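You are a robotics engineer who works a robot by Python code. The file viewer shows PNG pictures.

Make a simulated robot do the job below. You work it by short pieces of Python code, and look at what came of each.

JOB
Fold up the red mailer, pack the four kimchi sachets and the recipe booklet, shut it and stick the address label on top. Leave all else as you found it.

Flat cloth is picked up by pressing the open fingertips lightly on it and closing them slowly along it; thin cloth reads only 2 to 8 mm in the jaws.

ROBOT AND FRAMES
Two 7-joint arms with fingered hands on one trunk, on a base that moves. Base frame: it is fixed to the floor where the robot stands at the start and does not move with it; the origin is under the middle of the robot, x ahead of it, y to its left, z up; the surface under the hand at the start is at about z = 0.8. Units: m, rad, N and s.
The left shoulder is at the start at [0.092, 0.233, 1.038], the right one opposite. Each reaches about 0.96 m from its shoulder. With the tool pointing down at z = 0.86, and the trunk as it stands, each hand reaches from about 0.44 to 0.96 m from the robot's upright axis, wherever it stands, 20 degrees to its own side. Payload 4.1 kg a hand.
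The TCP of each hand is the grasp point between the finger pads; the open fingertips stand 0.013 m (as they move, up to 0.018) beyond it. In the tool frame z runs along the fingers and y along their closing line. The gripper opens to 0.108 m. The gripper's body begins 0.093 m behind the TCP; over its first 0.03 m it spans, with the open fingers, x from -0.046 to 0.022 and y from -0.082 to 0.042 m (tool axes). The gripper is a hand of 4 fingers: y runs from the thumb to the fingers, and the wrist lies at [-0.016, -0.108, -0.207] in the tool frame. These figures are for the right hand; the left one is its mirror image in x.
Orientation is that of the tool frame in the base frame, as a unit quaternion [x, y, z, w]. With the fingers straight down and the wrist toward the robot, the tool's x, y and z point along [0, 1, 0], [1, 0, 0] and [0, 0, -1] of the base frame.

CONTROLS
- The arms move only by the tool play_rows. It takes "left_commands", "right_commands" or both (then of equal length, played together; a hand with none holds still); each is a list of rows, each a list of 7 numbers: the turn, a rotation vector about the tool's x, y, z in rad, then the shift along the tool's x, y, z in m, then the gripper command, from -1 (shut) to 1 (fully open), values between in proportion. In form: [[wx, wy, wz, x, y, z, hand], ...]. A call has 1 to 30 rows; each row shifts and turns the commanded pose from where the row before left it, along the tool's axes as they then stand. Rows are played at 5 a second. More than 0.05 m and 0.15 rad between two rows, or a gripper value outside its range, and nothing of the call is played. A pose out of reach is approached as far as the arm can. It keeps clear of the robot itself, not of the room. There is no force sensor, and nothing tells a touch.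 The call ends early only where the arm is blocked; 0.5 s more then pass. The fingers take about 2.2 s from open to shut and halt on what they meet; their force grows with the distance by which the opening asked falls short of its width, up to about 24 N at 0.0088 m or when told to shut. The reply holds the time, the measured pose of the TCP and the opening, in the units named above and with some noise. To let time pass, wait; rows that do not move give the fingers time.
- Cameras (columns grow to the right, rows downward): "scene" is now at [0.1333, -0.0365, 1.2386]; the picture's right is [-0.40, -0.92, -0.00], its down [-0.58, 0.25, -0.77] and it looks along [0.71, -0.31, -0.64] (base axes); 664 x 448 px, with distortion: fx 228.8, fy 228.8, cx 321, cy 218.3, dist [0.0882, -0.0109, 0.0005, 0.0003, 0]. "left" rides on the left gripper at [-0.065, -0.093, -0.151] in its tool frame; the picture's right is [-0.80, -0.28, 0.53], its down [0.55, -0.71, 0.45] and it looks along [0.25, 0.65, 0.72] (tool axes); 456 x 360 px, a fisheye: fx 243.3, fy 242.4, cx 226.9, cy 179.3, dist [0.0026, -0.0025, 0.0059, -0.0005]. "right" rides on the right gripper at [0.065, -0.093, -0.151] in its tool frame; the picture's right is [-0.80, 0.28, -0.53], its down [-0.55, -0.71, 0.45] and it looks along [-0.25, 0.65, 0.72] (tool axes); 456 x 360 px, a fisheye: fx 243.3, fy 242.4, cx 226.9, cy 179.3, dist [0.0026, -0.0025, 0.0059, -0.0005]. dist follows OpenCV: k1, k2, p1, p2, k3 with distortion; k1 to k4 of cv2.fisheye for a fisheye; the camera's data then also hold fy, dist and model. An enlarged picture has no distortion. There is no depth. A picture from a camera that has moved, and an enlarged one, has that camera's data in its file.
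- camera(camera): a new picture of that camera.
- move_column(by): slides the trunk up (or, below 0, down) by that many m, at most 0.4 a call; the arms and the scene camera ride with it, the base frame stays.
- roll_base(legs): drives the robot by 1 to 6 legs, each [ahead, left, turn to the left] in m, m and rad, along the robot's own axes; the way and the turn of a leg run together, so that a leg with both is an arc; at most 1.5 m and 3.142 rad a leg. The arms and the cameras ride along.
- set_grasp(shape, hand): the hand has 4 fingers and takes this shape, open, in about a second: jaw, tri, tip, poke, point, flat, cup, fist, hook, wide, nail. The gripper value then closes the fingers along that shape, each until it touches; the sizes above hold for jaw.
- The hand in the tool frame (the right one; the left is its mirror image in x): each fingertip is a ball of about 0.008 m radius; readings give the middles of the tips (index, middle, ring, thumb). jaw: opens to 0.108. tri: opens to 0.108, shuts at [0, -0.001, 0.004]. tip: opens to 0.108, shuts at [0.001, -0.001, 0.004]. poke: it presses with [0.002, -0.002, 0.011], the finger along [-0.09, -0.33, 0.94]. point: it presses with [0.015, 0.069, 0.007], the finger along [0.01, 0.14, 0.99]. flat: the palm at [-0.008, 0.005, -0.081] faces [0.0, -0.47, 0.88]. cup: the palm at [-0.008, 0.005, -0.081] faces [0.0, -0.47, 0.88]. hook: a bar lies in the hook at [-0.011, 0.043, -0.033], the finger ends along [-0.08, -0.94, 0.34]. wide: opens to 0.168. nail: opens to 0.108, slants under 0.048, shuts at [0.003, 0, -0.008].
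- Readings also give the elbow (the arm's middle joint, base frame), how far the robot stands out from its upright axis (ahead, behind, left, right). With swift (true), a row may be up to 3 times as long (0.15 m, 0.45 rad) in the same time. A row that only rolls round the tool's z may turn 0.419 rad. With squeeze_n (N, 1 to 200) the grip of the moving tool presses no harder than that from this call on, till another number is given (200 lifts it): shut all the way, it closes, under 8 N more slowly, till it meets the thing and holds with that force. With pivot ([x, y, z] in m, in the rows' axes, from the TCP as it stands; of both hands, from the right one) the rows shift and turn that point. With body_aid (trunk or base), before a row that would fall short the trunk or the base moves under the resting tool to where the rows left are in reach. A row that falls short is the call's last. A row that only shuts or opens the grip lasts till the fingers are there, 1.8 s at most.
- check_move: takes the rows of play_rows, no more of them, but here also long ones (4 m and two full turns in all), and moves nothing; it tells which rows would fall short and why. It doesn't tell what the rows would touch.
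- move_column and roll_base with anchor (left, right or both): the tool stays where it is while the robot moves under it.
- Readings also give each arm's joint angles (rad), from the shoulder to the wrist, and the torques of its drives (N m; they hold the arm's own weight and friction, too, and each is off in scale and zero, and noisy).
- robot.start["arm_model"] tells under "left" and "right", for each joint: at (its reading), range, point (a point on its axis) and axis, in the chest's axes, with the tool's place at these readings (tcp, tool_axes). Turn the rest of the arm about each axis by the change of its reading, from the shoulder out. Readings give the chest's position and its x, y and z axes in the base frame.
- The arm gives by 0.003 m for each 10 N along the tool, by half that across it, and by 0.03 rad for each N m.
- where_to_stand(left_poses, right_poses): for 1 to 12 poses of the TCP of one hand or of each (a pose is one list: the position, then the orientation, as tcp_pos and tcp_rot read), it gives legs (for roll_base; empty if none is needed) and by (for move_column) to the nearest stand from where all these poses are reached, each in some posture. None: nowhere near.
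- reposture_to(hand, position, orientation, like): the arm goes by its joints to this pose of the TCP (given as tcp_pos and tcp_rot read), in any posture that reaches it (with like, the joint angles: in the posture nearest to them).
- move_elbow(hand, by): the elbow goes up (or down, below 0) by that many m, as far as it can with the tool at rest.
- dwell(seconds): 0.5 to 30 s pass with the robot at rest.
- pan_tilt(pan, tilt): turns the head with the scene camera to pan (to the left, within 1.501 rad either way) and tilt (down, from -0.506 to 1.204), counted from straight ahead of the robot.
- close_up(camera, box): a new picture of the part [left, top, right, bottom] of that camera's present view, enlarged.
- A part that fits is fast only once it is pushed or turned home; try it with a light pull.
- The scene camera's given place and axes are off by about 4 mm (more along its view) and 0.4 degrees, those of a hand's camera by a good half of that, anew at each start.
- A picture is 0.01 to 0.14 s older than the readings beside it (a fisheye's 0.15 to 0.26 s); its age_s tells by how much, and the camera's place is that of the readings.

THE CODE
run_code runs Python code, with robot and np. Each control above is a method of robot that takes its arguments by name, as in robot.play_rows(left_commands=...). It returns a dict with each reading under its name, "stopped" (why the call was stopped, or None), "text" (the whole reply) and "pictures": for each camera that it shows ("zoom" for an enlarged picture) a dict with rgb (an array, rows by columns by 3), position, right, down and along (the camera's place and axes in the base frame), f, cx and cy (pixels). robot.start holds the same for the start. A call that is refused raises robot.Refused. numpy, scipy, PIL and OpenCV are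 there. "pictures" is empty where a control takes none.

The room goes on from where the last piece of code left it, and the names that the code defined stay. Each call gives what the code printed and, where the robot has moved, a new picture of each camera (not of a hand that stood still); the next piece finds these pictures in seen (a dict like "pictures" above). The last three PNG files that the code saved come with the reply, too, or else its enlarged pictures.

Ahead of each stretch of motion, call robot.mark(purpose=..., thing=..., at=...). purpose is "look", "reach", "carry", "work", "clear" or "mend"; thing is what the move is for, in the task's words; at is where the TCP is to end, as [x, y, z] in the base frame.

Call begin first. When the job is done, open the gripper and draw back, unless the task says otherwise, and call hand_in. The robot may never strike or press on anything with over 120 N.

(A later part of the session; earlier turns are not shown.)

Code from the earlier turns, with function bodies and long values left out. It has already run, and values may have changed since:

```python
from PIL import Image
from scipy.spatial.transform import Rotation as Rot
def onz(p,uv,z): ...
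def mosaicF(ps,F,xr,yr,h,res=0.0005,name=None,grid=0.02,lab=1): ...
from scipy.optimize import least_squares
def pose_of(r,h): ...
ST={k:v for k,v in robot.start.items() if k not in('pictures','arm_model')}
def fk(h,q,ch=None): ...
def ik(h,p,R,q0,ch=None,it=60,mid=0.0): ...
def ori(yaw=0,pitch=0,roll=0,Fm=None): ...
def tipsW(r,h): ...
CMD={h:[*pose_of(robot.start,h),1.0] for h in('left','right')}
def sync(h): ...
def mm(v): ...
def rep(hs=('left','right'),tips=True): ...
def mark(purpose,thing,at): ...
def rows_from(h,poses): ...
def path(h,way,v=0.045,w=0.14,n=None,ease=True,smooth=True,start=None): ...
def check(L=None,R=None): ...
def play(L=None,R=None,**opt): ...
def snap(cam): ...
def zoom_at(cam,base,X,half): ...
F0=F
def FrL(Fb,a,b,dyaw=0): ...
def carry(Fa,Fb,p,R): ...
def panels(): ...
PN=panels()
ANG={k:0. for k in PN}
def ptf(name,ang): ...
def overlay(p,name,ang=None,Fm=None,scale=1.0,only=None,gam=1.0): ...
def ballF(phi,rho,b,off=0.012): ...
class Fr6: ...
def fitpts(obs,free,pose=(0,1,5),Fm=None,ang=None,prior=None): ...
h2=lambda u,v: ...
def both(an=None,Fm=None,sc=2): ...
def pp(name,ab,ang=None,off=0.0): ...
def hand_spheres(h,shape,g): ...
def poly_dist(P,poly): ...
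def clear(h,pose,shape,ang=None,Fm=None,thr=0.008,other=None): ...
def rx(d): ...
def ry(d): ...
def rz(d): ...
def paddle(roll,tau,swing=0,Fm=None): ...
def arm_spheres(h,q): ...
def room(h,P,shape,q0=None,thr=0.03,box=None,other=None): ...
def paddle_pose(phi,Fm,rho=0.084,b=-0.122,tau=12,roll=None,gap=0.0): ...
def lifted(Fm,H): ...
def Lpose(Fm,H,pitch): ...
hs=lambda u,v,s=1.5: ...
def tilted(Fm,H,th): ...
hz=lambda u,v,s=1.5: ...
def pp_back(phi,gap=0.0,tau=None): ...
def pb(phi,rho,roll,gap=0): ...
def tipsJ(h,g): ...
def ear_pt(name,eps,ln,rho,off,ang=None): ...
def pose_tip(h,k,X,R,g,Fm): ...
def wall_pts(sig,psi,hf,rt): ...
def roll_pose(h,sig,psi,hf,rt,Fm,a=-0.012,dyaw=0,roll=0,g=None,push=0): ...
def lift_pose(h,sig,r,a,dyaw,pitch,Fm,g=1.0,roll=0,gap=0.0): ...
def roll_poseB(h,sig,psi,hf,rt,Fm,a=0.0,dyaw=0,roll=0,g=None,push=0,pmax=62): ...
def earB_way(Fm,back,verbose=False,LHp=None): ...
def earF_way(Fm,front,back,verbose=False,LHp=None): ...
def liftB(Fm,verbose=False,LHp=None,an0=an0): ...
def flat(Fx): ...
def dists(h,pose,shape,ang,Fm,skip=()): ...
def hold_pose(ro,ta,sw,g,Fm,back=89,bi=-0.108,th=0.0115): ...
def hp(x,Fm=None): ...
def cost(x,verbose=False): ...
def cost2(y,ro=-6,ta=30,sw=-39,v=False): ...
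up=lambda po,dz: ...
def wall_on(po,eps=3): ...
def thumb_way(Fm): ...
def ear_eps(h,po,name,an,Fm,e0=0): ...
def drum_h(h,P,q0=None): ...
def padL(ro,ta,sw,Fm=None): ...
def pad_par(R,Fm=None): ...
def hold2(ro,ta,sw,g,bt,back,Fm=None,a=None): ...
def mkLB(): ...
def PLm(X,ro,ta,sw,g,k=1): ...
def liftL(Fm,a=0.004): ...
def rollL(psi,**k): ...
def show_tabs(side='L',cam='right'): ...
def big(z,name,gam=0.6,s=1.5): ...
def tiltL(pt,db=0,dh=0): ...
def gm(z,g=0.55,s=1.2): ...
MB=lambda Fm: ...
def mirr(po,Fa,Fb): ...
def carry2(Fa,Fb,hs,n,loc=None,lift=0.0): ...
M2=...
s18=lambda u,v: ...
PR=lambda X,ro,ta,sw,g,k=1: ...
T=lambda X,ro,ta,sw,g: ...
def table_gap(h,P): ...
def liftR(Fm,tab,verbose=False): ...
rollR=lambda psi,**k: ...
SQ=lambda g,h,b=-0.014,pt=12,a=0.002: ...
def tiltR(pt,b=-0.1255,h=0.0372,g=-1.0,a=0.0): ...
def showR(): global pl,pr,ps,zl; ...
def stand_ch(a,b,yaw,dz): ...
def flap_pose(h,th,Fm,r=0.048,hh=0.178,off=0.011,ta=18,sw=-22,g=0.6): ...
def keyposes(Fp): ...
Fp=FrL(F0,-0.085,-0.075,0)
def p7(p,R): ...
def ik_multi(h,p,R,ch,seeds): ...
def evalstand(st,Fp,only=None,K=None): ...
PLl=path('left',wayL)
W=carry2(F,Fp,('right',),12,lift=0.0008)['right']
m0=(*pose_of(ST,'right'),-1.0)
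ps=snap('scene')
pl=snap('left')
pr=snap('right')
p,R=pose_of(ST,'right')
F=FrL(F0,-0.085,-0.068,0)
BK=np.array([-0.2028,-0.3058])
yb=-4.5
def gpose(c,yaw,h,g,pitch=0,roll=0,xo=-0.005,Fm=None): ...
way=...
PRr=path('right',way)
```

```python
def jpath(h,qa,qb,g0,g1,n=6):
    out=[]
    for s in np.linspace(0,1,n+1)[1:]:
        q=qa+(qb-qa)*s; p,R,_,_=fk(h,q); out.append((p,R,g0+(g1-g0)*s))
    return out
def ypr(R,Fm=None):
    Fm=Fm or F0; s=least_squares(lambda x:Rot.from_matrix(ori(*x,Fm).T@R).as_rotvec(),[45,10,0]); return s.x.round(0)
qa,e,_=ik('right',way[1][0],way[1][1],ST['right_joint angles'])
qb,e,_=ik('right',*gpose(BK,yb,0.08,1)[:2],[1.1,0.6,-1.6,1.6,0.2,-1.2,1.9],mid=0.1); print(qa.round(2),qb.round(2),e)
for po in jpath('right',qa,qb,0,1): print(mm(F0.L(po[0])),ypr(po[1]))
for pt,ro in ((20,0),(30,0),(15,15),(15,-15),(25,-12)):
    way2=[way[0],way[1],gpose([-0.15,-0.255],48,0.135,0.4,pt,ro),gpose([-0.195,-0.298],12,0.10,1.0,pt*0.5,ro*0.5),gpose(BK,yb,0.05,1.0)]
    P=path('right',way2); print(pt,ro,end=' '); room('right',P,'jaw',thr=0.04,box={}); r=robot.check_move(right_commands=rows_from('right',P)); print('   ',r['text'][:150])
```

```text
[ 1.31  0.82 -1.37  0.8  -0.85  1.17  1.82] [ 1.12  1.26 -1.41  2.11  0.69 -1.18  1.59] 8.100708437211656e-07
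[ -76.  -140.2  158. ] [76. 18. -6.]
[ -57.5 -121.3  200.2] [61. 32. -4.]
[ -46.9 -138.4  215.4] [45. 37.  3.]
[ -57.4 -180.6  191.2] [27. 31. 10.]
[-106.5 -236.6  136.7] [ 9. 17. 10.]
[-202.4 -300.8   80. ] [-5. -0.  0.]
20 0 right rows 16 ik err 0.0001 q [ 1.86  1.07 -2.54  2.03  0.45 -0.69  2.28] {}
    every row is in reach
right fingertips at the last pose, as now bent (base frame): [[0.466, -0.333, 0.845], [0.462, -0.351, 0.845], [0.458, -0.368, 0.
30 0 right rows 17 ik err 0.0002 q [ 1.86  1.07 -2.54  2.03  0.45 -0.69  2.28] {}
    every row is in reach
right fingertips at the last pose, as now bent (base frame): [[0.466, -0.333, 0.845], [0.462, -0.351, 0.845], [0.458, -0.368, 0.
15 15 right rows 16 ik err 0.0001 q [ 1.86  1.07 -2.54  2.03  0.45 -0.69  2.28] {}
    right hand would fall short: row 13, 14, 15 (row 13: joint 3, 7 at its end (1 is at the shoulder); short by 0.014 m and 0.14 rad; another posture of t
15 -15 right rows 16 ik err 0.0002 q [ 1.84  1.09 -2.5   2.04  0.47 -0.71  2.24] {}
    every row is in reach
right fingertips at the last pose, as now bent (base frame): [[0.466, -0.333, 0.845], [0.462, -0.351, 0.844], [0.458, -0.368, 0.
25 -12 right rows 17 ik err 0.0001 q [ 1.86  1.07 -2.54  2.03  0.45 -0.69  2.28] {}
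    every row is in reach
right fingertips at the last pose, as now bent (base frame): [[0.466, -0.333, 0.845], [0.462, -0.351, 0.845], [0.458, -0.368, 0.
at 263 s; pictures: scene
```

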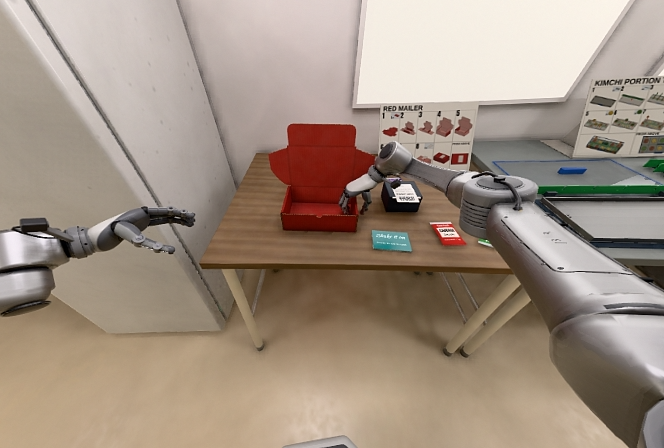

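```python
BK=np.array([-0.2052,-0.3045])
way2=[way[0],(p+F.R@[-0.012,0.002,0.088],ori(84,6,0,F0),-0.3),gpose([-0.14,-0.235],52,0.14,0.3,30,0),gpose([-0.19,-0.292],14,0.105,1.0,22,0),gpose(BK,yb,0.045,1.0)]
P=path('right',way2); print([clear('right',po,'jaw',None,F,0.010) for po in P]); r=robot.check_move(right_commands=rows_from('right',P)); print(r['text'][:60])
assert r['text'].startswith('every')
mark('reach','recipe booklet',P[-1][0])
r=play(R=P); rep(('right',))
ps=snap('scene'); pr=snap('right'); pl=snap('left')
mosaicF([pr],F0,(-0.28,-0.12),(-0.39,-0.22),0.007,res=0.00025,name='b',grid=0.01)
overlay(zoom_at('scene',ps,F.W([0,0,0.06]),55),'a',None,F,1.5,only=['base','front','sideL','sideR','back','lid'])
print(mm(F0.L(tipsW(ST,'right'))))
```

```text
[[], [], [], [], [], [], [], [], [], [], [], [], [], [], [], [], []]
every row is in reach
right fingertips at the last pose, as 
right tcp [-121.5 -230.6   42.5] meas-cmd [-1.7  0.9 -2.5] rot err [ 0.     0.003 -0.002] open 0.1043 jaw
   tips tool [[9.1, 61.0, 3.9], [-9.3, 61.6, 3.8], [-26.9, 61.9, 0.6], [-7.0, -61.4, 2.2]] 
   tips F [[-60.0, -226.2, 38.6], [-60.8, -244.6, 38.7], [-61.8, -262.2, 41.8], [-183.2, -232.9, 40.3]]
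   q [ 1.61  1.19 -2.18  2.07  0.53 -0.87  2.02] tau [20.12, 4.75, 8.99, 0.54, -0.72, -0.43, -0.1] elbow [-0.37 -0.48  0.45]
t 267.8
[[-145.  -294.2   38.6]
 [-145.8 -312.6   38.7]
 [-146.8 -330.2   41.8]
 [-268.2 -300.9   40.3]]
at 268 s; pictures: scene, right, b.png, a.png
```

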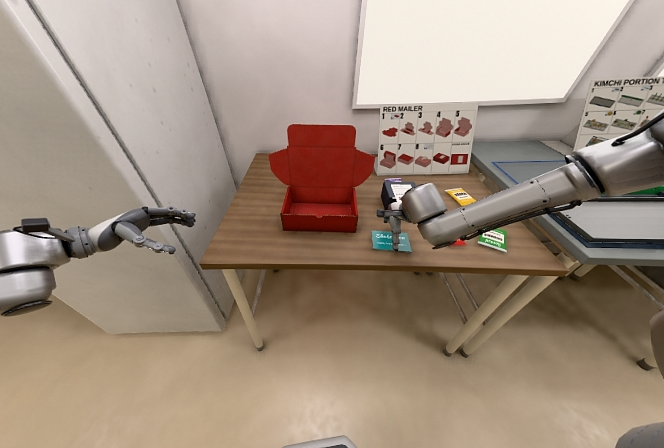

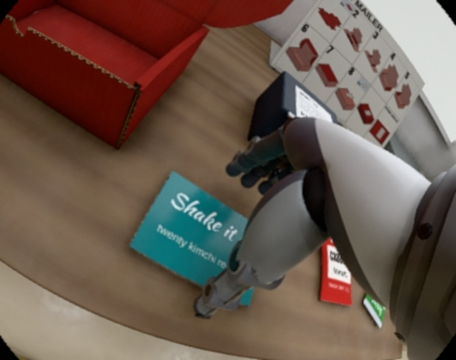

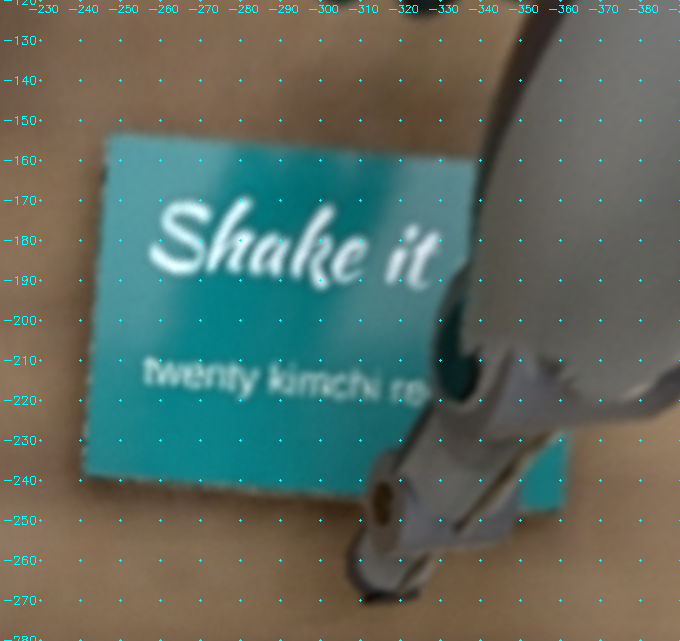

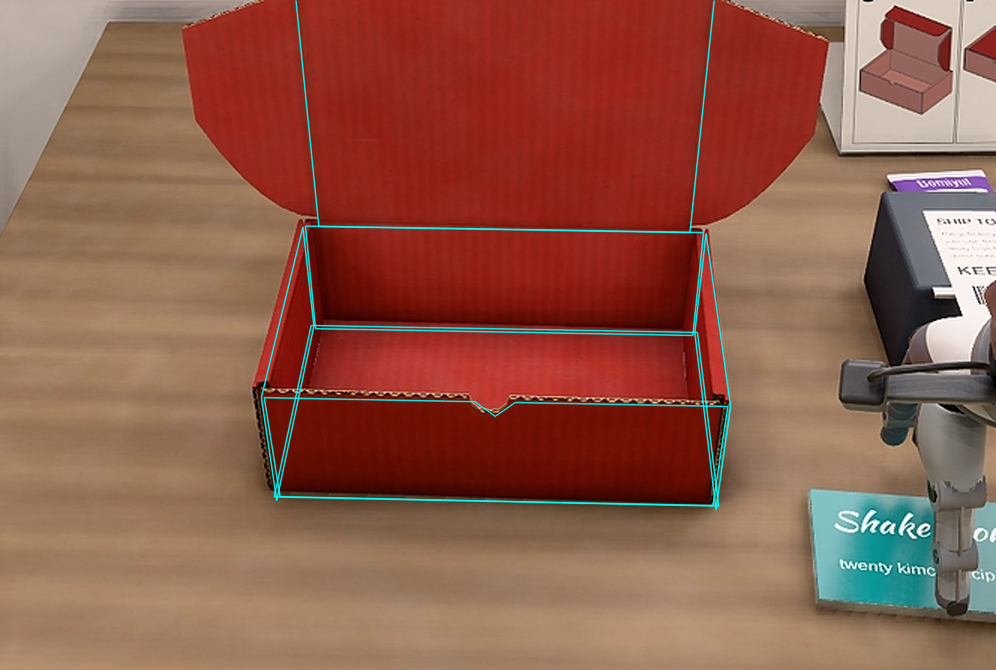

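```python
F=FrL(F0,-0.082,-0.066,0)
sync('right'); BK=np.array([-0.2015,-0.304])
G=gpose(BK,yb,0.0118,1.0,-1)
mark('reach','recipe booklet',G[0])
r=play(R=[gpose(BK,yb,0.026,1.0,-1),gpose(BK,yb,0.015,1.0,-1),G,(G[0],G[1],-1.0)],squeeze_n=10)
rep(('right',))
op=ST['right_opening']
if 0.075<op<0.092:
    mark('carry','recipe booklet',F.W([0.005,0,0.015]))
    r=play(R=[up((G[0],G[1],-1.0),d) for d in (0.006,0.018,0.04)]); rep(('right',))
ps=snap('scene'); pr=snap('right'); pl=snap('left')
big(pr,'b',0.8,2); big(zoom_at('left',pl,F0.W([*BK,0.04]),30),'a',0.8,1.6)
```

```text
right tcp [-117.7 -234.2   12.6] meas-cmd [ 1.4 -1.1  0.8] rot err [-0.002 -0.     0.006] open 0.0843 jaw
   tips tool [[8.7, 48.6, 4.1], [-10.4, 45.8, 4.3], [-27.2, 43.2, -0.6], [-5.6, -52.9, 3.3]] 
   tips F [[-68.6, -229.6, 7.7], [-73.0, -248.4, 7.6], [-76.9, -264.9, 12.5], [-170.9, -235.3, 10.1]]
   q [ 1.55  1.15 -2.16  2.    0.52 -0.85  2.03] tau [19.81, 5.8, 7.75, 1.58, -0.42, -0.21, -0.09] elbow [-0.36 -0.47  0.43]
t 270.3
right tcp [-118.4 -234.    52. ] meas-cmd [ 0.7 -0.9  0.2] rot err [-0.003  0.001  0.008] open 0.0660 jaw
   tips tool [[9.5, 39.9, 5.8], [-9.5, 38.7, 4.2], [-27.8, 38.7, 0.1], [-4.7, -40.3, 2.9]] 
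   tips F [[-77.9, -228.0, 45.6], [-80.8, -246.8, 47.2], [-82.3, -265.0, 51.3], [-159.0, -235.1, 49.7]]
   q [ 1.64  1.19 -2.18  2.06  0.6  -0.86  1.98] tau [20.68, 4.43, 8.76, 0.24, -0.66, -0.33, -0.12] elbow [-0.37 -0.48  0.46]
t 271.4
at 272 s; pictures: scene, right, b.png, a.png
```

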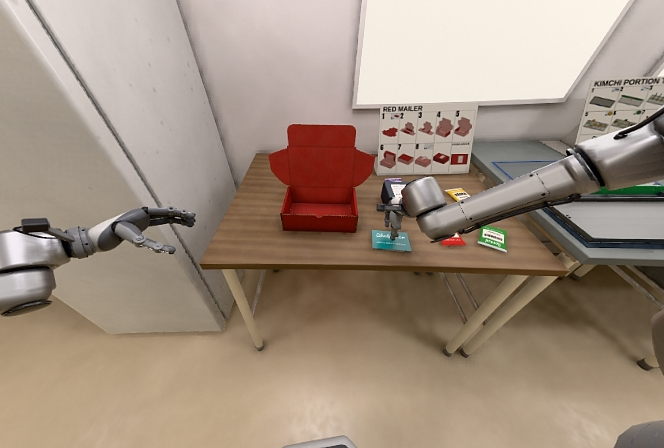

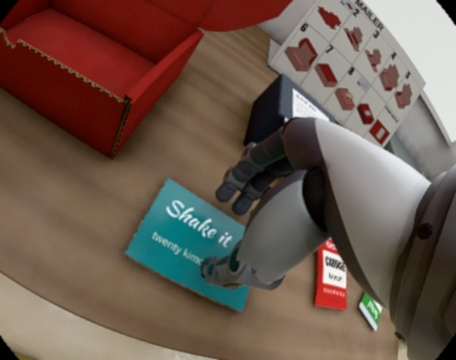

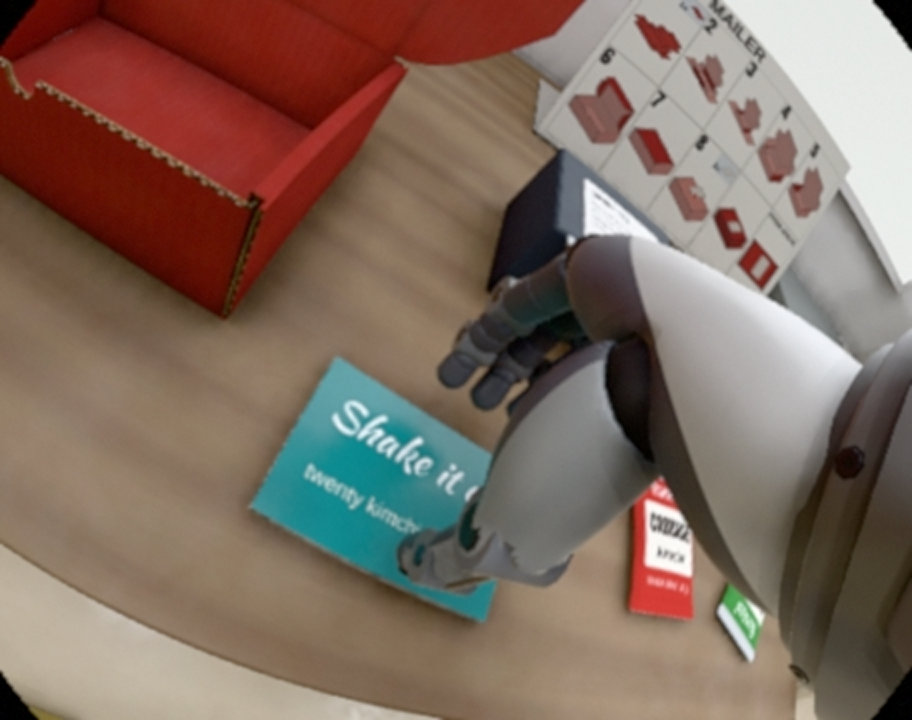

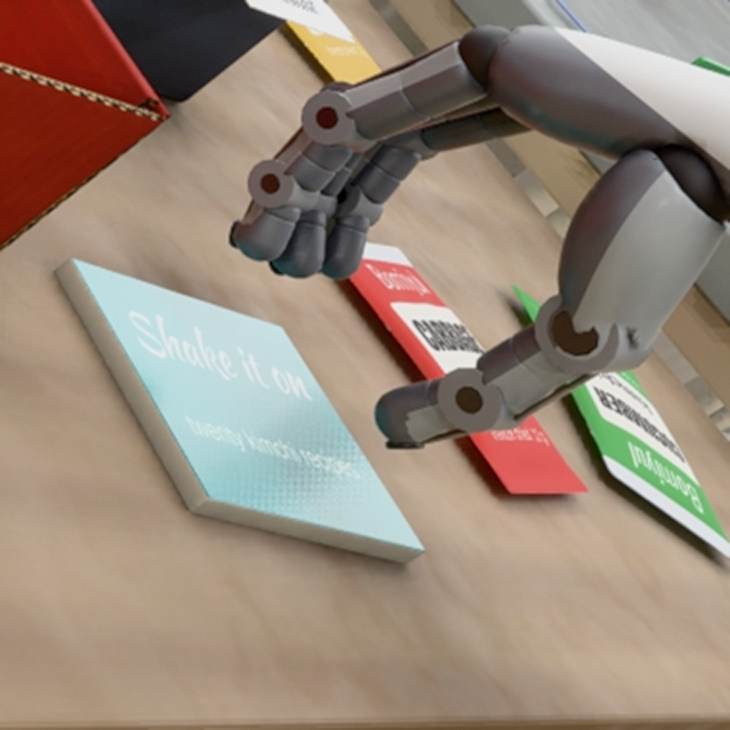

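```python
im=mosaicF([pr],F0,(-0.28,-0.12),(-0.39,-0.22),0.007,res=0.00025,name='b',grid=0.01)
BK=np.array([-0.2022,-0.304])
gp=lambda h,g:gpose(BK,yb,h,g,-2.4)
mark('mend','recipe booklet',gp(0.011,0)[0])
r=play(R=[gp(0.046,0.8),gp(0.040,0.8),gp(0.034,0.8),gp(0.028,0.8),gp(0.023,0.8)],squeeze_n=200)
print(ST['right_opening'])
if ST['right_opening']<0.093: r=play(R=[gp(0.023,0.8)]); print(ST['right_opening'])
r=play(R=[gp(0.014,0.8),gp(0.0108,0.8),gp(0.0108,-1),gp(0.0108,-1),gp(0.0108,-1)],squeeze_n=14)
rep(('right',))
pr=snap('right'); pl=snap('left')
big(zoom_at('left',pl,F0.W([*BK,0.02]),22),'a',0.8,1.6)
```

```text
0.0957
right tcp [-116.7 -233.1   13.1] meas-cmd [ 3.1 -0.1  2.3] rot err [-0.01   0.002 -0.002] open 0.0782 jaw
   tips tool [[9.4, 47.5, 3.5], [-10.6, 48.0, 3.9], [-28.2, 47.3, 0.6], [-5.3, -49.8, 2.0]] 
   tips F [[-68.8, -227.4, 8.1], [-69.8, -247.4, 7.7], [-71.8, -264.9, 10.9], [-166.8, -234.6, 12.7]]
   q [ 1.55  1.15 -2.15  2.    0.55 -0.83  2.  ] tau [16.5, 4.83, 6.58, 2.45, 0.12, 0.04, -0.07] elbow [-0.36 -0.47  0.44]
t 276.0
at 276 s; pictures: scene, right, b.png, a.png
```

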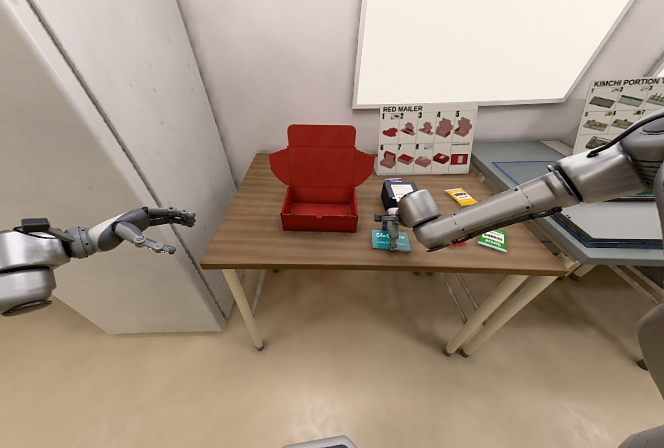

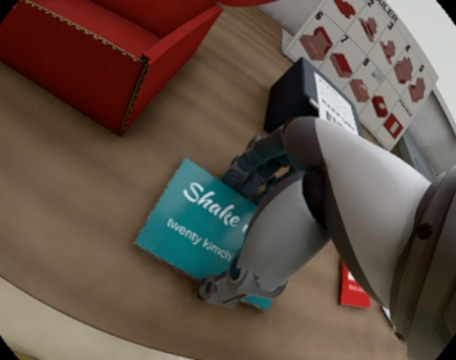

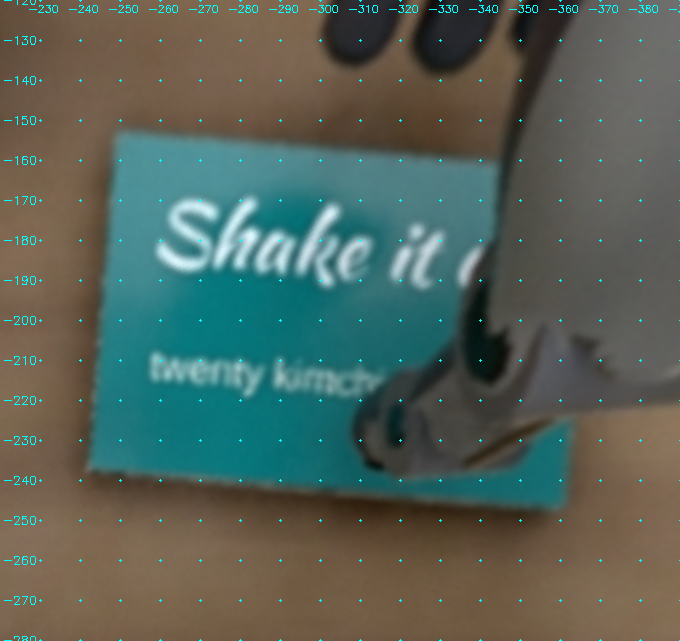

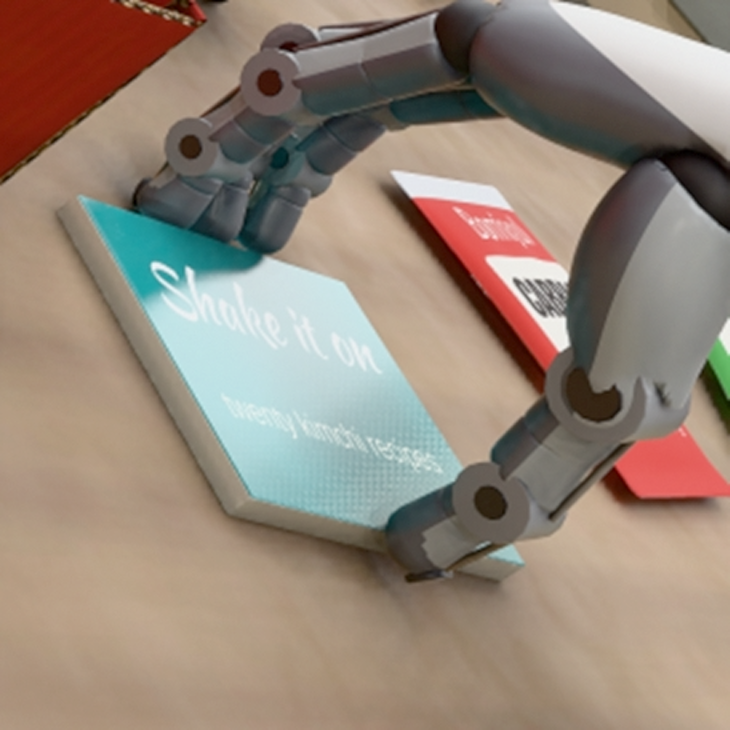

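```python
gp=lambda h,g:gpose(BK,yb,h,g,1.4)
c=CMD['right']
r=play(R=[(c[0]+[0,0,0.002],c[1],0.8),(c[0]+[0,0,0.002],c[1],0.8)],squeeze_n=12); print(ST['right_opening'])
r=play(R=[gp(0.0115,0.8),gp(0.0100,0.8),gp(0.0100,-1),gp(0.0100,-1)],squeeze_n=12)
rep(('right',))
pr=snap('right'); pl=snap('left')
big(zoom_at('left',pl,F0.W([*BK,0.02]),22),'a',0.8,1.6)
```

```text
0.0864
right tcp [-118.1 -233.    12.1] meas-cmd [1.7 0.  2.1] rot err [0.006 0.001 0.001] open 0.0819 jaw
   tips tool [[9.6, 46.7, 4.6], [-9.3, 48.7, 4.0], [-28.1, 47.0, -0.5], [-6.6, -51.9, 3.7]] 
   tips F [[-70.7, -227.2, 8.4], [-70.2, -246.2, 9.0], [-73.5, -264.8, 13.4], [-170.2, -235.4, 7.4]]
   q [ 1.53  1.15 -2.16  2.02  0.45 -0.87  2.07] tau [20.23, 5.37, 8.05, 0.36, -0.56, -0.44, -0.1] elbow [-0.37 -0.48  0.43]
t 278.5
at 278 s; pictures: scene, right, a.png
```

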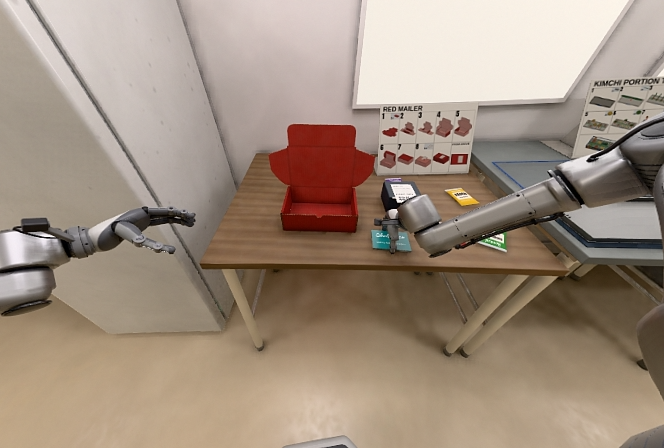

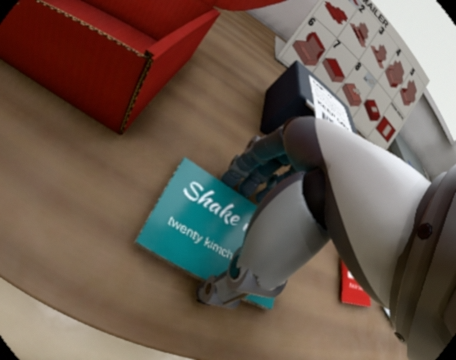

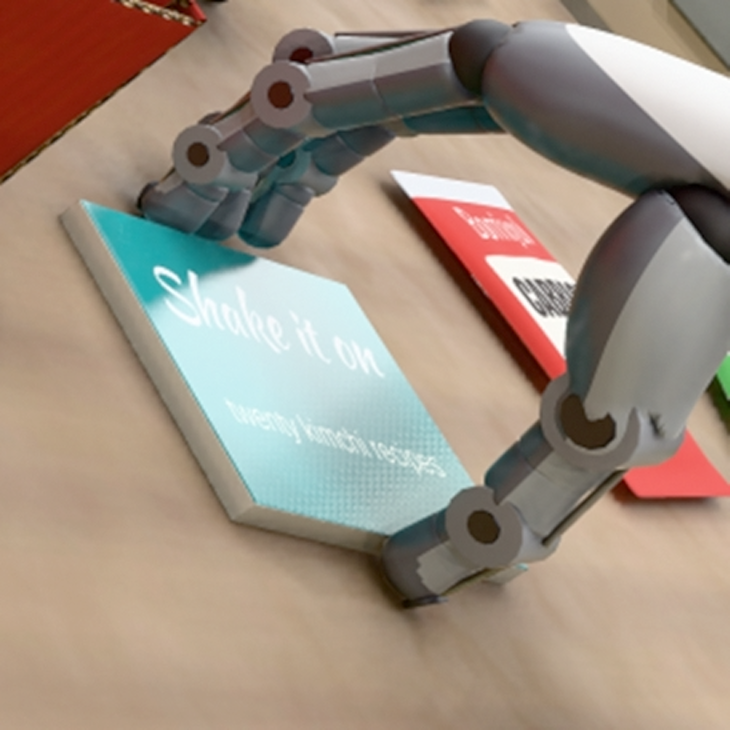

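```python
G=tuple(CMD['right'])
mark('carry','recipe booklet',F.W([0.005,0,0.015]))
r=play(R=[up(G,d) for d in (0.003,0.007,0.014,0.026,0.04)]); rep(('right',))
pr=snap('right'); pl=snap('left')
big(zoom_at('left',pl,F0.W([*BK,0.04]),26),'a',0.8,1.6)
```

```text
right tcp [-117.8 -235.3   49.6] meas-cmd [ 2.  -2.3 -0.4] rot err [ 0.002 -0.     0.001] open 0.0735 jaw
   tips tool [[9.2, 44.8, 4.4], [-10.5, 46.9, 4.2], [-27.0, 38.2, 0.1], [-4.4, -43.6, 2.1]] 
   tips F [[-72.4, -229.7, 46.2], [-71.8, -249.5, 46.5], [-81.9, -265.3, 50.4], [-161.6, -236.2, 46.5]]
   q [ 1.6   1.2  -2.15  2.07  0.53 -0.89  2.01] tau [21.05, 4.92, 9.63, 0.71, -0.78, -0.52, -0.02] elbow [-0.38 -0.48  0.45]
t 280.0
at 280 s; pictures: scene, right, a.png
```

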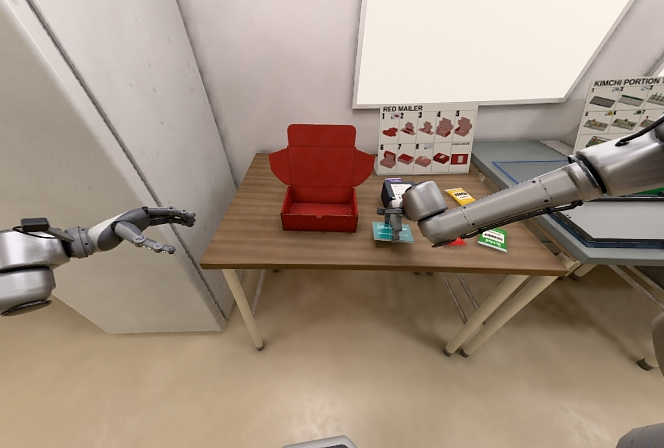

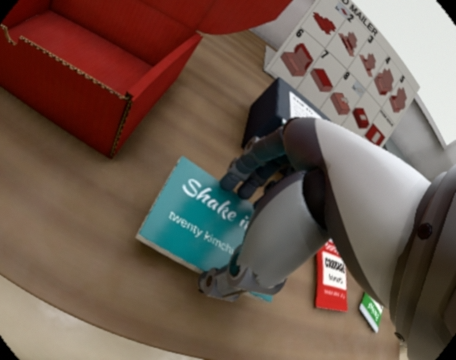

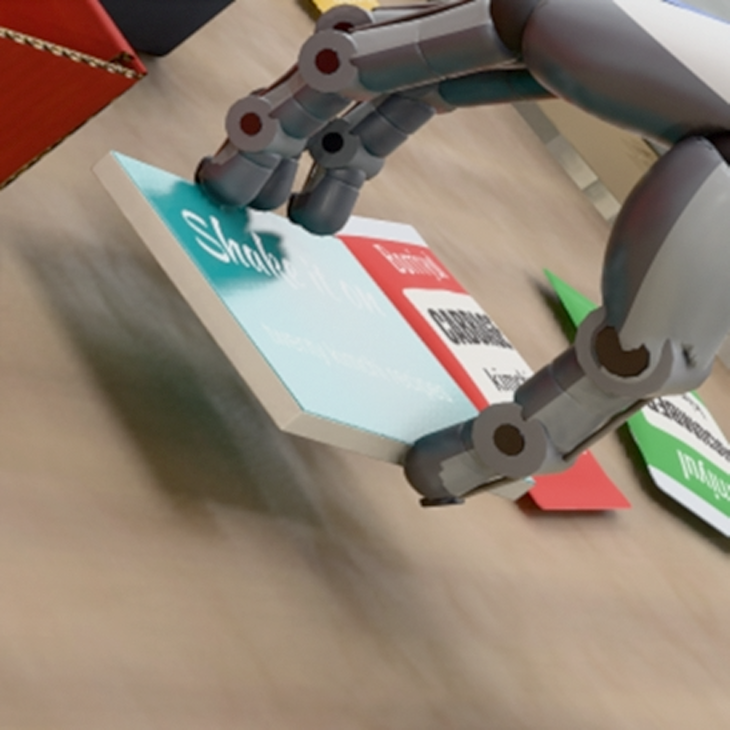

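```python
pr=snap('right'); pl=snap('left'); ps=snap('scene')
big(zoom_at('left',pl,F0.W([*BK,0.04]),26),'a',0.8,1.6); big(pr,'b',0.8,2)
```

```text
at 280 s; pictures: a.png, b.png
```

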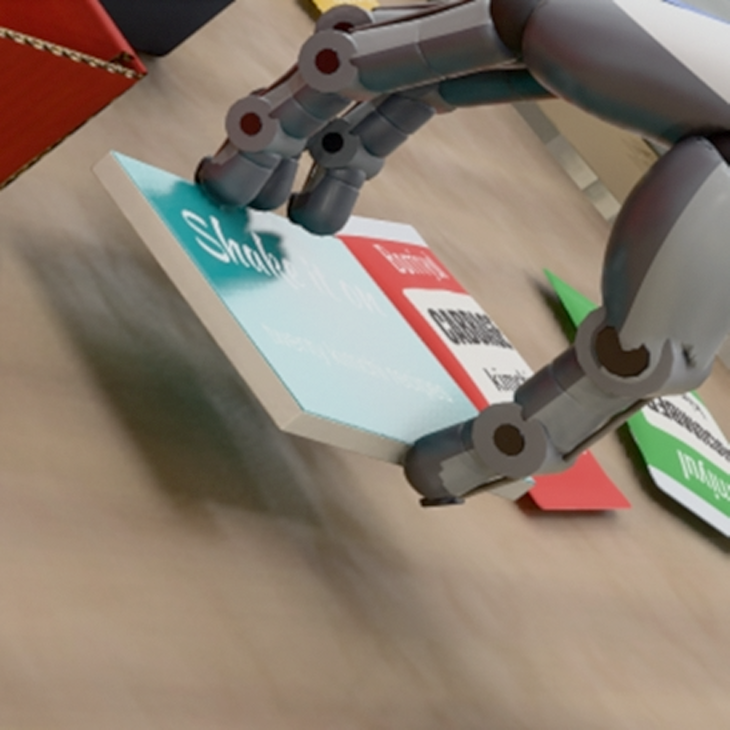

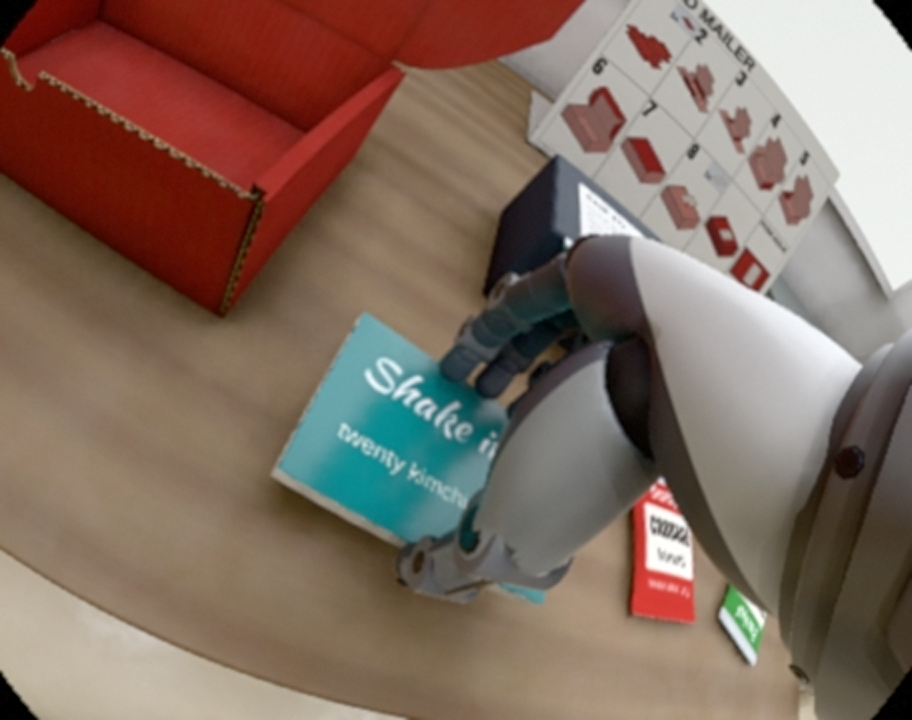

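```python
bp=lambda a,b,h,g=-1.0,yaw=0: gpose([a,b],yaw,h,g,1.4,Fm=F)
way=[bp(-0.108,-0.222,0.095,yaw=-4),bp(-0.06,-0.13,0.128,yaw=-2),bp(-0.018,-0.04,0.125),bp(-0.005,-0.003,0.095),bp(-0.004,0,0.04),bp(-0.004,0,0.0185)]
P=path('right',way,v=0.022)
def bookclear(po):
    c=np.array([[x-0.005,y+0.003,0.018] for x in np.linspace(-0.06,0.06,13) for y in np.linspace(-0.043,0.043,9)]); X=F.L(po[0]+c@po[1].T); best=1
    for k in ('sideR','innerR','sideL','front','back','lid','dustR'):
        Rk,t=ptf(k,ANG); Y=(X-t)@Rk; best=min(best,np.hypot(poly_dist(Y[:,:2],PN[k][3]),Y[:,2]-0.0015).min())
    return round(best*1000)
print([bookclear(po) for po in P]); print([clear('right',(po[0],po[1],0.6),'jaw',None,F,0.012) for po in P[-8:]])
room('right',P,'jaw',thr=0.04,box={}); r=robot.check_move(right_commands=rows_from('right',P)); print(len(P),r['text'][:60])
assert r['text'].startswith('every') and min(bookclear(po) for po in P)>12
mark('carry','recipe booklet',P[-1][0])
r=play(R=P); rep(('right',))
pr=snap('right'); ps=snap('scene'); big(pr,'b',0.7,2)
```

```text
[49, 42, 33, 21, 18, 24, 28, 30, 29, 28, 28, 30, 38, 38, 39, 39, 39, 38, 38]
[[], [], [], [], [], [], [], ['thumbtip-base 3', 'thumbtip-table 6']]
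right rows 19 ik err 0.0001 q [ 1.62  0.54 -2.06  1.42  0.93 -0.8   1.85] {'table': (0.02, 'index', 18)}
19 every row is in reach
right fingertips at the last pose, as 
right tcp [-0.8  5.9 20.5] meas-cmd [3.2 0.9 2. ] rot err [-0.009  0.002  0.003] open 0.0743 jaw
   tips tool [[8.4, 44.0, 4.1], [-10.5, 46.9, 4.2], [-26.8, 38.9, 0.2], [-4.4, -43.6, 2.1]] 
   tips F [[43.3, 14.2, 17.9], [46.1, -4.8, 17.9], [38.0, -21.0, 21.5], [-44.4, 1.6, 16.9]]
   q [ 1.62  0.54 -2.07  1.42  0.92 -0.8   1.87] tau [25.25, 7.56, 7.62, -1.12, -0.39, -0.32, -0.08] elbow [-0.29 -0.25  0.4 ]
t 284.3
at 284 s; pictures: scene, right, b.png
```

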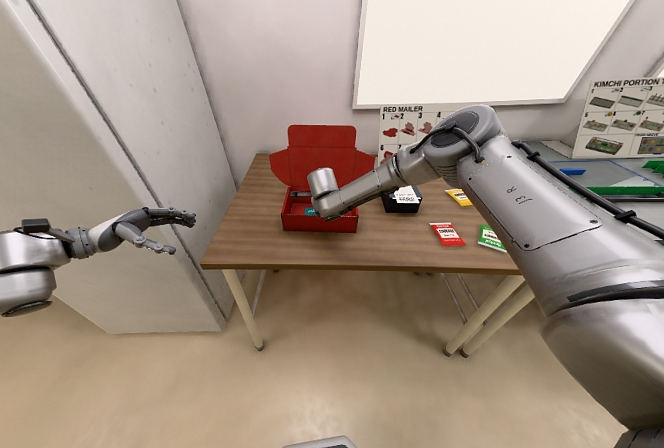

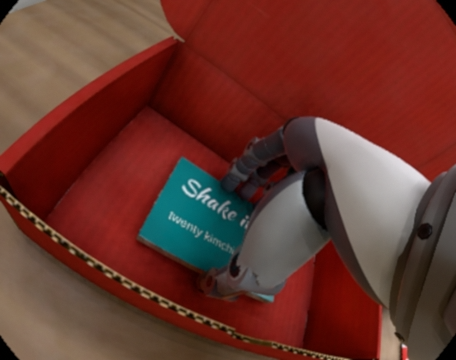

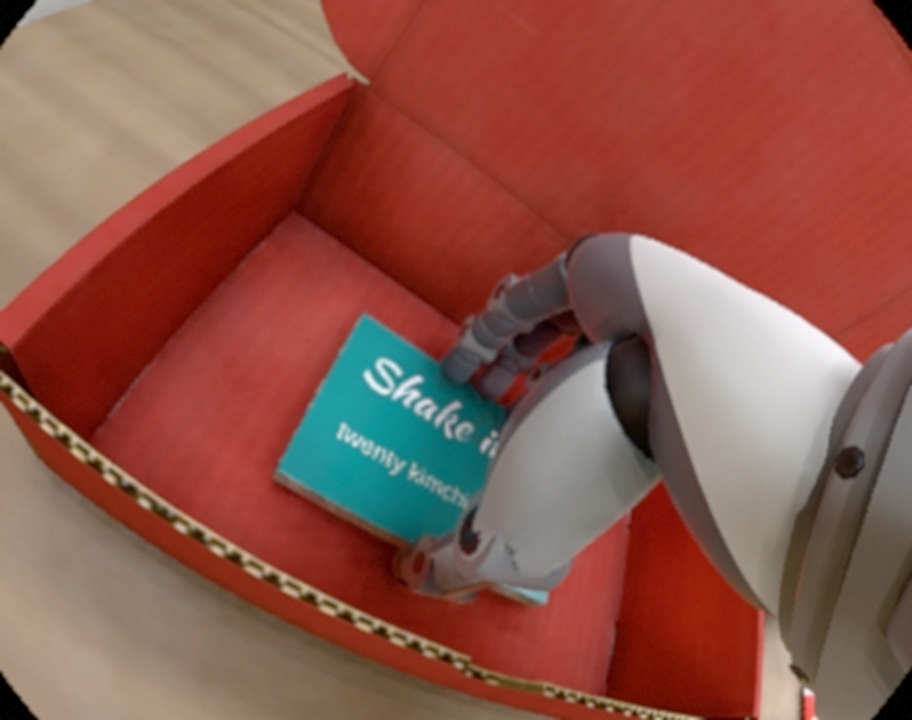

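```python
pl=snap('left'); ps=snap('scene')
zl1=zoom_at('left',pl,F0.W([-0.165,-0.56,0.0]),24); big(zl1,'a',0.8,2)
zs1=zoom_at('scene',ps,F0.W([-0.16,-0.50,0.0]),19); big(zs1,'b',0.9,1.5)
ims=[]
for X in ([-0.16,-0.503,0.005],[-0.17,-0.643,0.005],[0.061,-0.64,0.005]):
    ims.append(mosaicF(M2,F0,(X[0]-0.08,X[0]+0.08),(X[1]-0.075,X[1]+0.075),0.005,res=0.0003,grid=0.02))
Image.fromarray(np.concatenate(ims,1)).save('c.png')
```

```text
at 284 s; pictures: a.png, b.png, c.png
```

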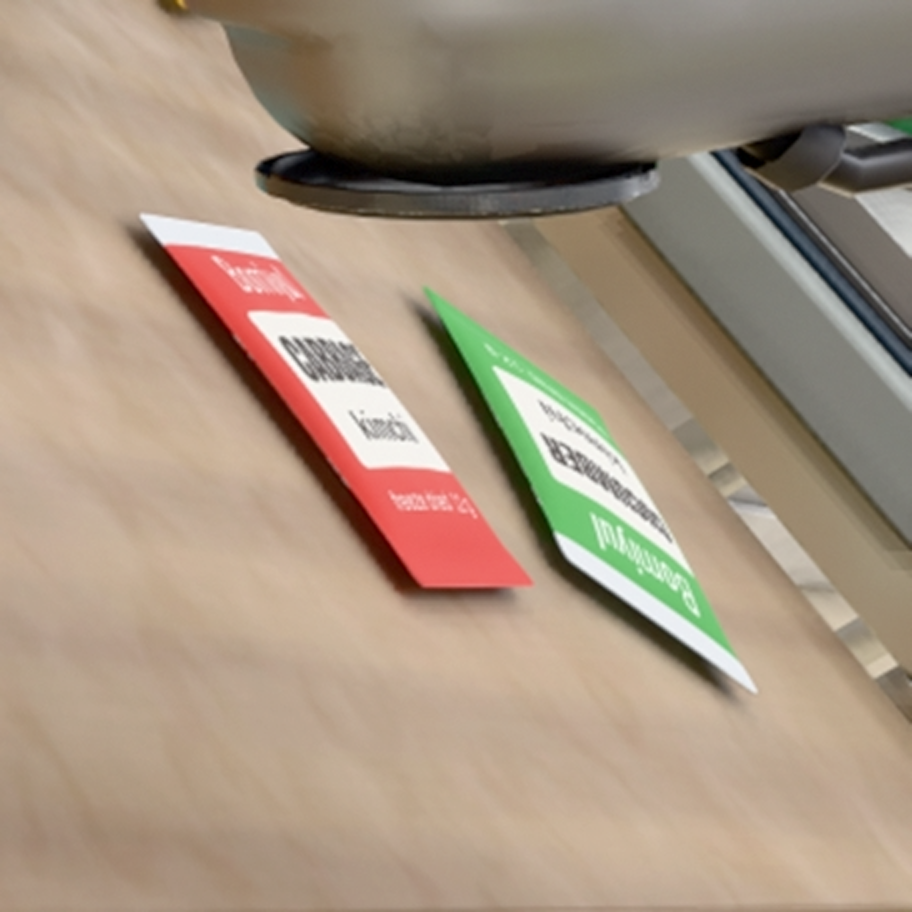

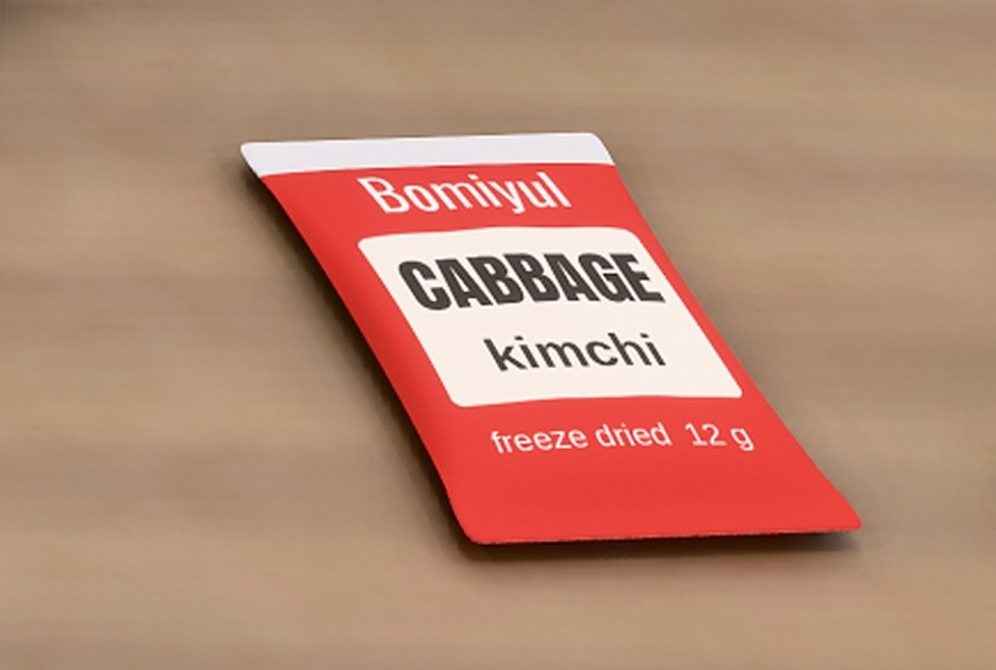

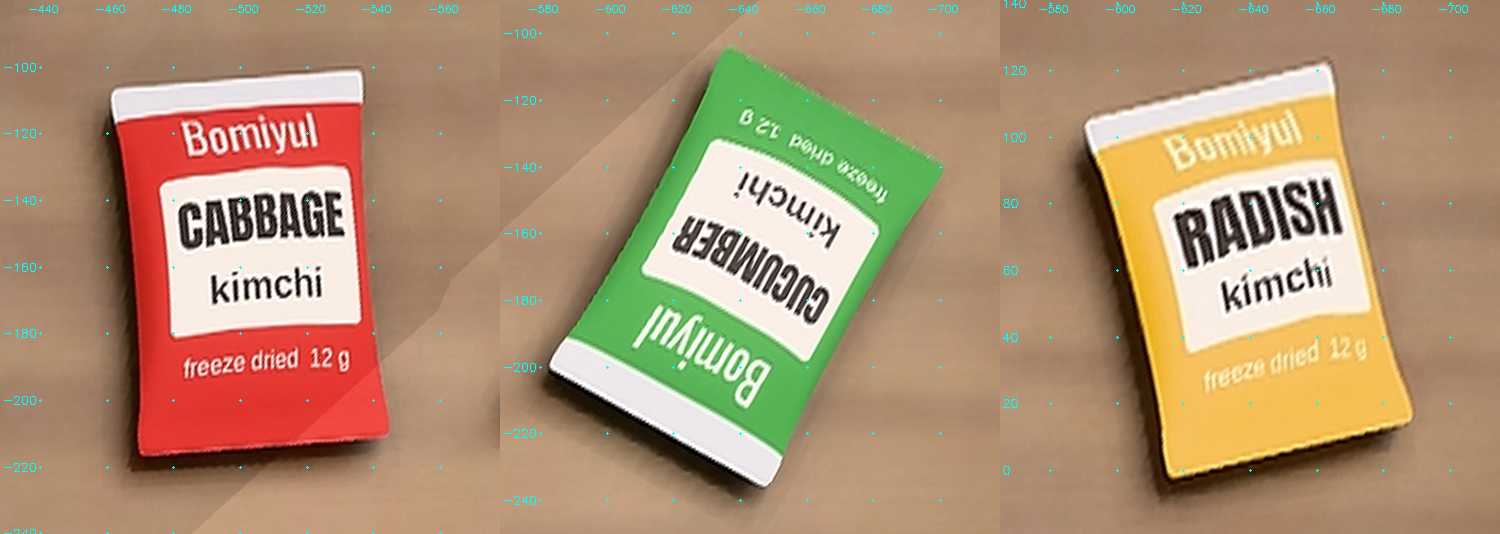

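```python
SA={'red':(np.array([-0.1575,-0.5016]),4.2),'green':(np.array([-0.169,-0.641]),-28.7),'yellow':(np.array([0.0614,-0.6385]),13.3),'purple':(np.array([0.145,-0.40]),7.0)}
c=CMD['right']
mark('clear','recipe booklet',bp(-0.012,0,0.12)[0])
r=play(R=[(c[0]+F.R@[-0.002,0,0],c[1],0.8)],squeeze_n=200); print(ST['right_opening'])
dS=np.array([0.238,-0.118])
hov=gpose(SA['yellow'][0]-dS-[0.03,0],103.3,0.10,0.7,4,0)
way=[bp(-0.008,0,0.06,0.8),bp(-0.014,-0.005,0.115,0.75),gpose([-0.14,-0.20],14,0.15,0.7,22),gpose([-0.19,-0.36],52,0.15,0.7,30),gpose([-0.205,-0.49],88,0.125,0.7,12),hov]
P=path('right',way); print([clear('right',po,'jaw',None,F,0.010) for po in P[:8]]); room('right',P,'jaw',thr=0.04,box={})
r=robot.check_move(right_commands=rows_from('right',P)); print(len(P),r['text'][:200])
assert r['text'].startswith('every') and ST['right_opening']>0.088
mark('reach','yellow kimchi sachet',P[-1][0])
r=play(R=P); rep()
ps=snap('scene'); big(zoom_at('scene',ps,F.W([0,0,0.04]),45),'a',0.8,1.5)
```

```text
0.078
[['thumbtip-front 9'], ['thumbtip-front 10'], [], [], [], [], [], []]
right rows 20 ik err 0.0001 q [ 0.94  1.21 -1.04  0.72 -0.88  1.69  1.14] {}
20 every row is in reach
right fingertips at the last pose, as now bent (base frame): [[0.386, -0.5, 0.901], [0.405, -0.496, 0.901], [0.424, -0.501, 0.903], [0.411, -0.608, 0.894]]
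Traceback (most recent call last):
  File "code188", line 11, in <module>
    assert r['text'].startswith('every') and ST['right_opening']>0.088
           ^^^^^^^^^^^^^^^^^^^^^^^^^^^^^^^^^^^^^^^^^^^^^^^^^^^^^^^^^^^
AssertionError
at 285 s; pictures: scene, right
```

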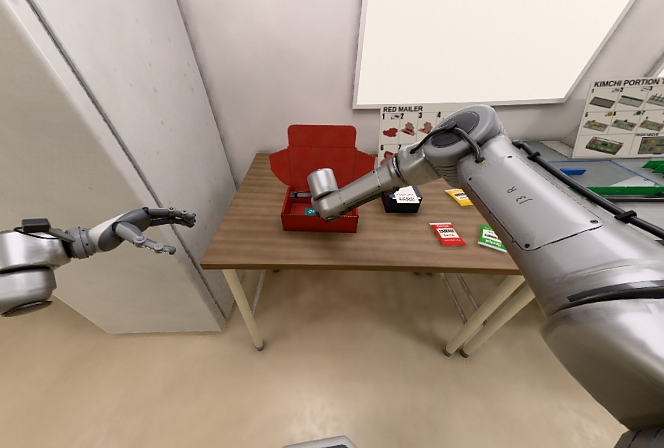

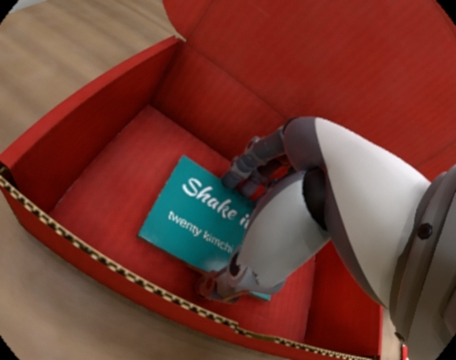

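```python
way[0]=bp(-0.006,0,0.06,0.8); way[1]=bp(-0.012,-0.005,0.115,0.75)
P=[bp(-0.006,0,0.026,0.8)]; P+=path('right',way,start=P[0])
r=play(R=P); rep()
ps=snap('scene'); big(zoom_at('scene',ps,F.W([0,0,0.04]),45),'a',0.8,1.5)
print(ST['robot x, y, heading'],ST['stands out'])
```

```text
left tcp [-265.3  329.4  174.7] meas-cmd [-0.4  0.6 -0.9] rot err [-0.001  0.001  0.001] open 0.0890 jaw
   tips tool [[-9.2, 50.8, 5.1], [9.8, 51.8, 4.3], [28.5, 51.4, 1.0], [5.9, -51.3, 2.8]] 
   tips F [[-214.4, 322.8, 182.2], [-213.4, 330.1, 164.6], [-213.8, 339.6, 148.2], [-316.5, 327.5, 167.6]]
   q [ 1.12  1.56 -1.74  1.94  0.69  0.54  1.94] tau [13.94, 9.08, 8.38, 1.51, -0.21, 0.96, -0.06] elbow [-0.67  0.59  0.41]
right tcp [-128.6 -457.4   99.2] meas-cmd [ 0.9 -1.8 -0.8] rot err [-0.006 -0.003  0.002] open 0.0929 jaw
   tips tool [[8.4, 53.3, 4.8], [-9.7, 54.0, 3.9], [-28.1, 54.2, -0.9], [-6.1, -53.9, 2.1]] 
   tips F [[-148.9, -407.2, 98.4], [-131.5, -402.5, 99.4], [-113.5, -398.5, 104.3], [-110.4, -508.2, 93.0]]
   q [ 0.96  1.24 -1.12  0.75 -0.81  1.66  1.13] tau [19.74, 16.58, 8.08, 0.87, 1.72, 0.29, -0.12] elbow [-0.42 -0.54  0.33]
t 290.2
[-0.1969, -0.0428, 0.009] [0.674, 0.289, 0.674, 0.744]
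at 290 s; pictures: scene, right, a.png
```

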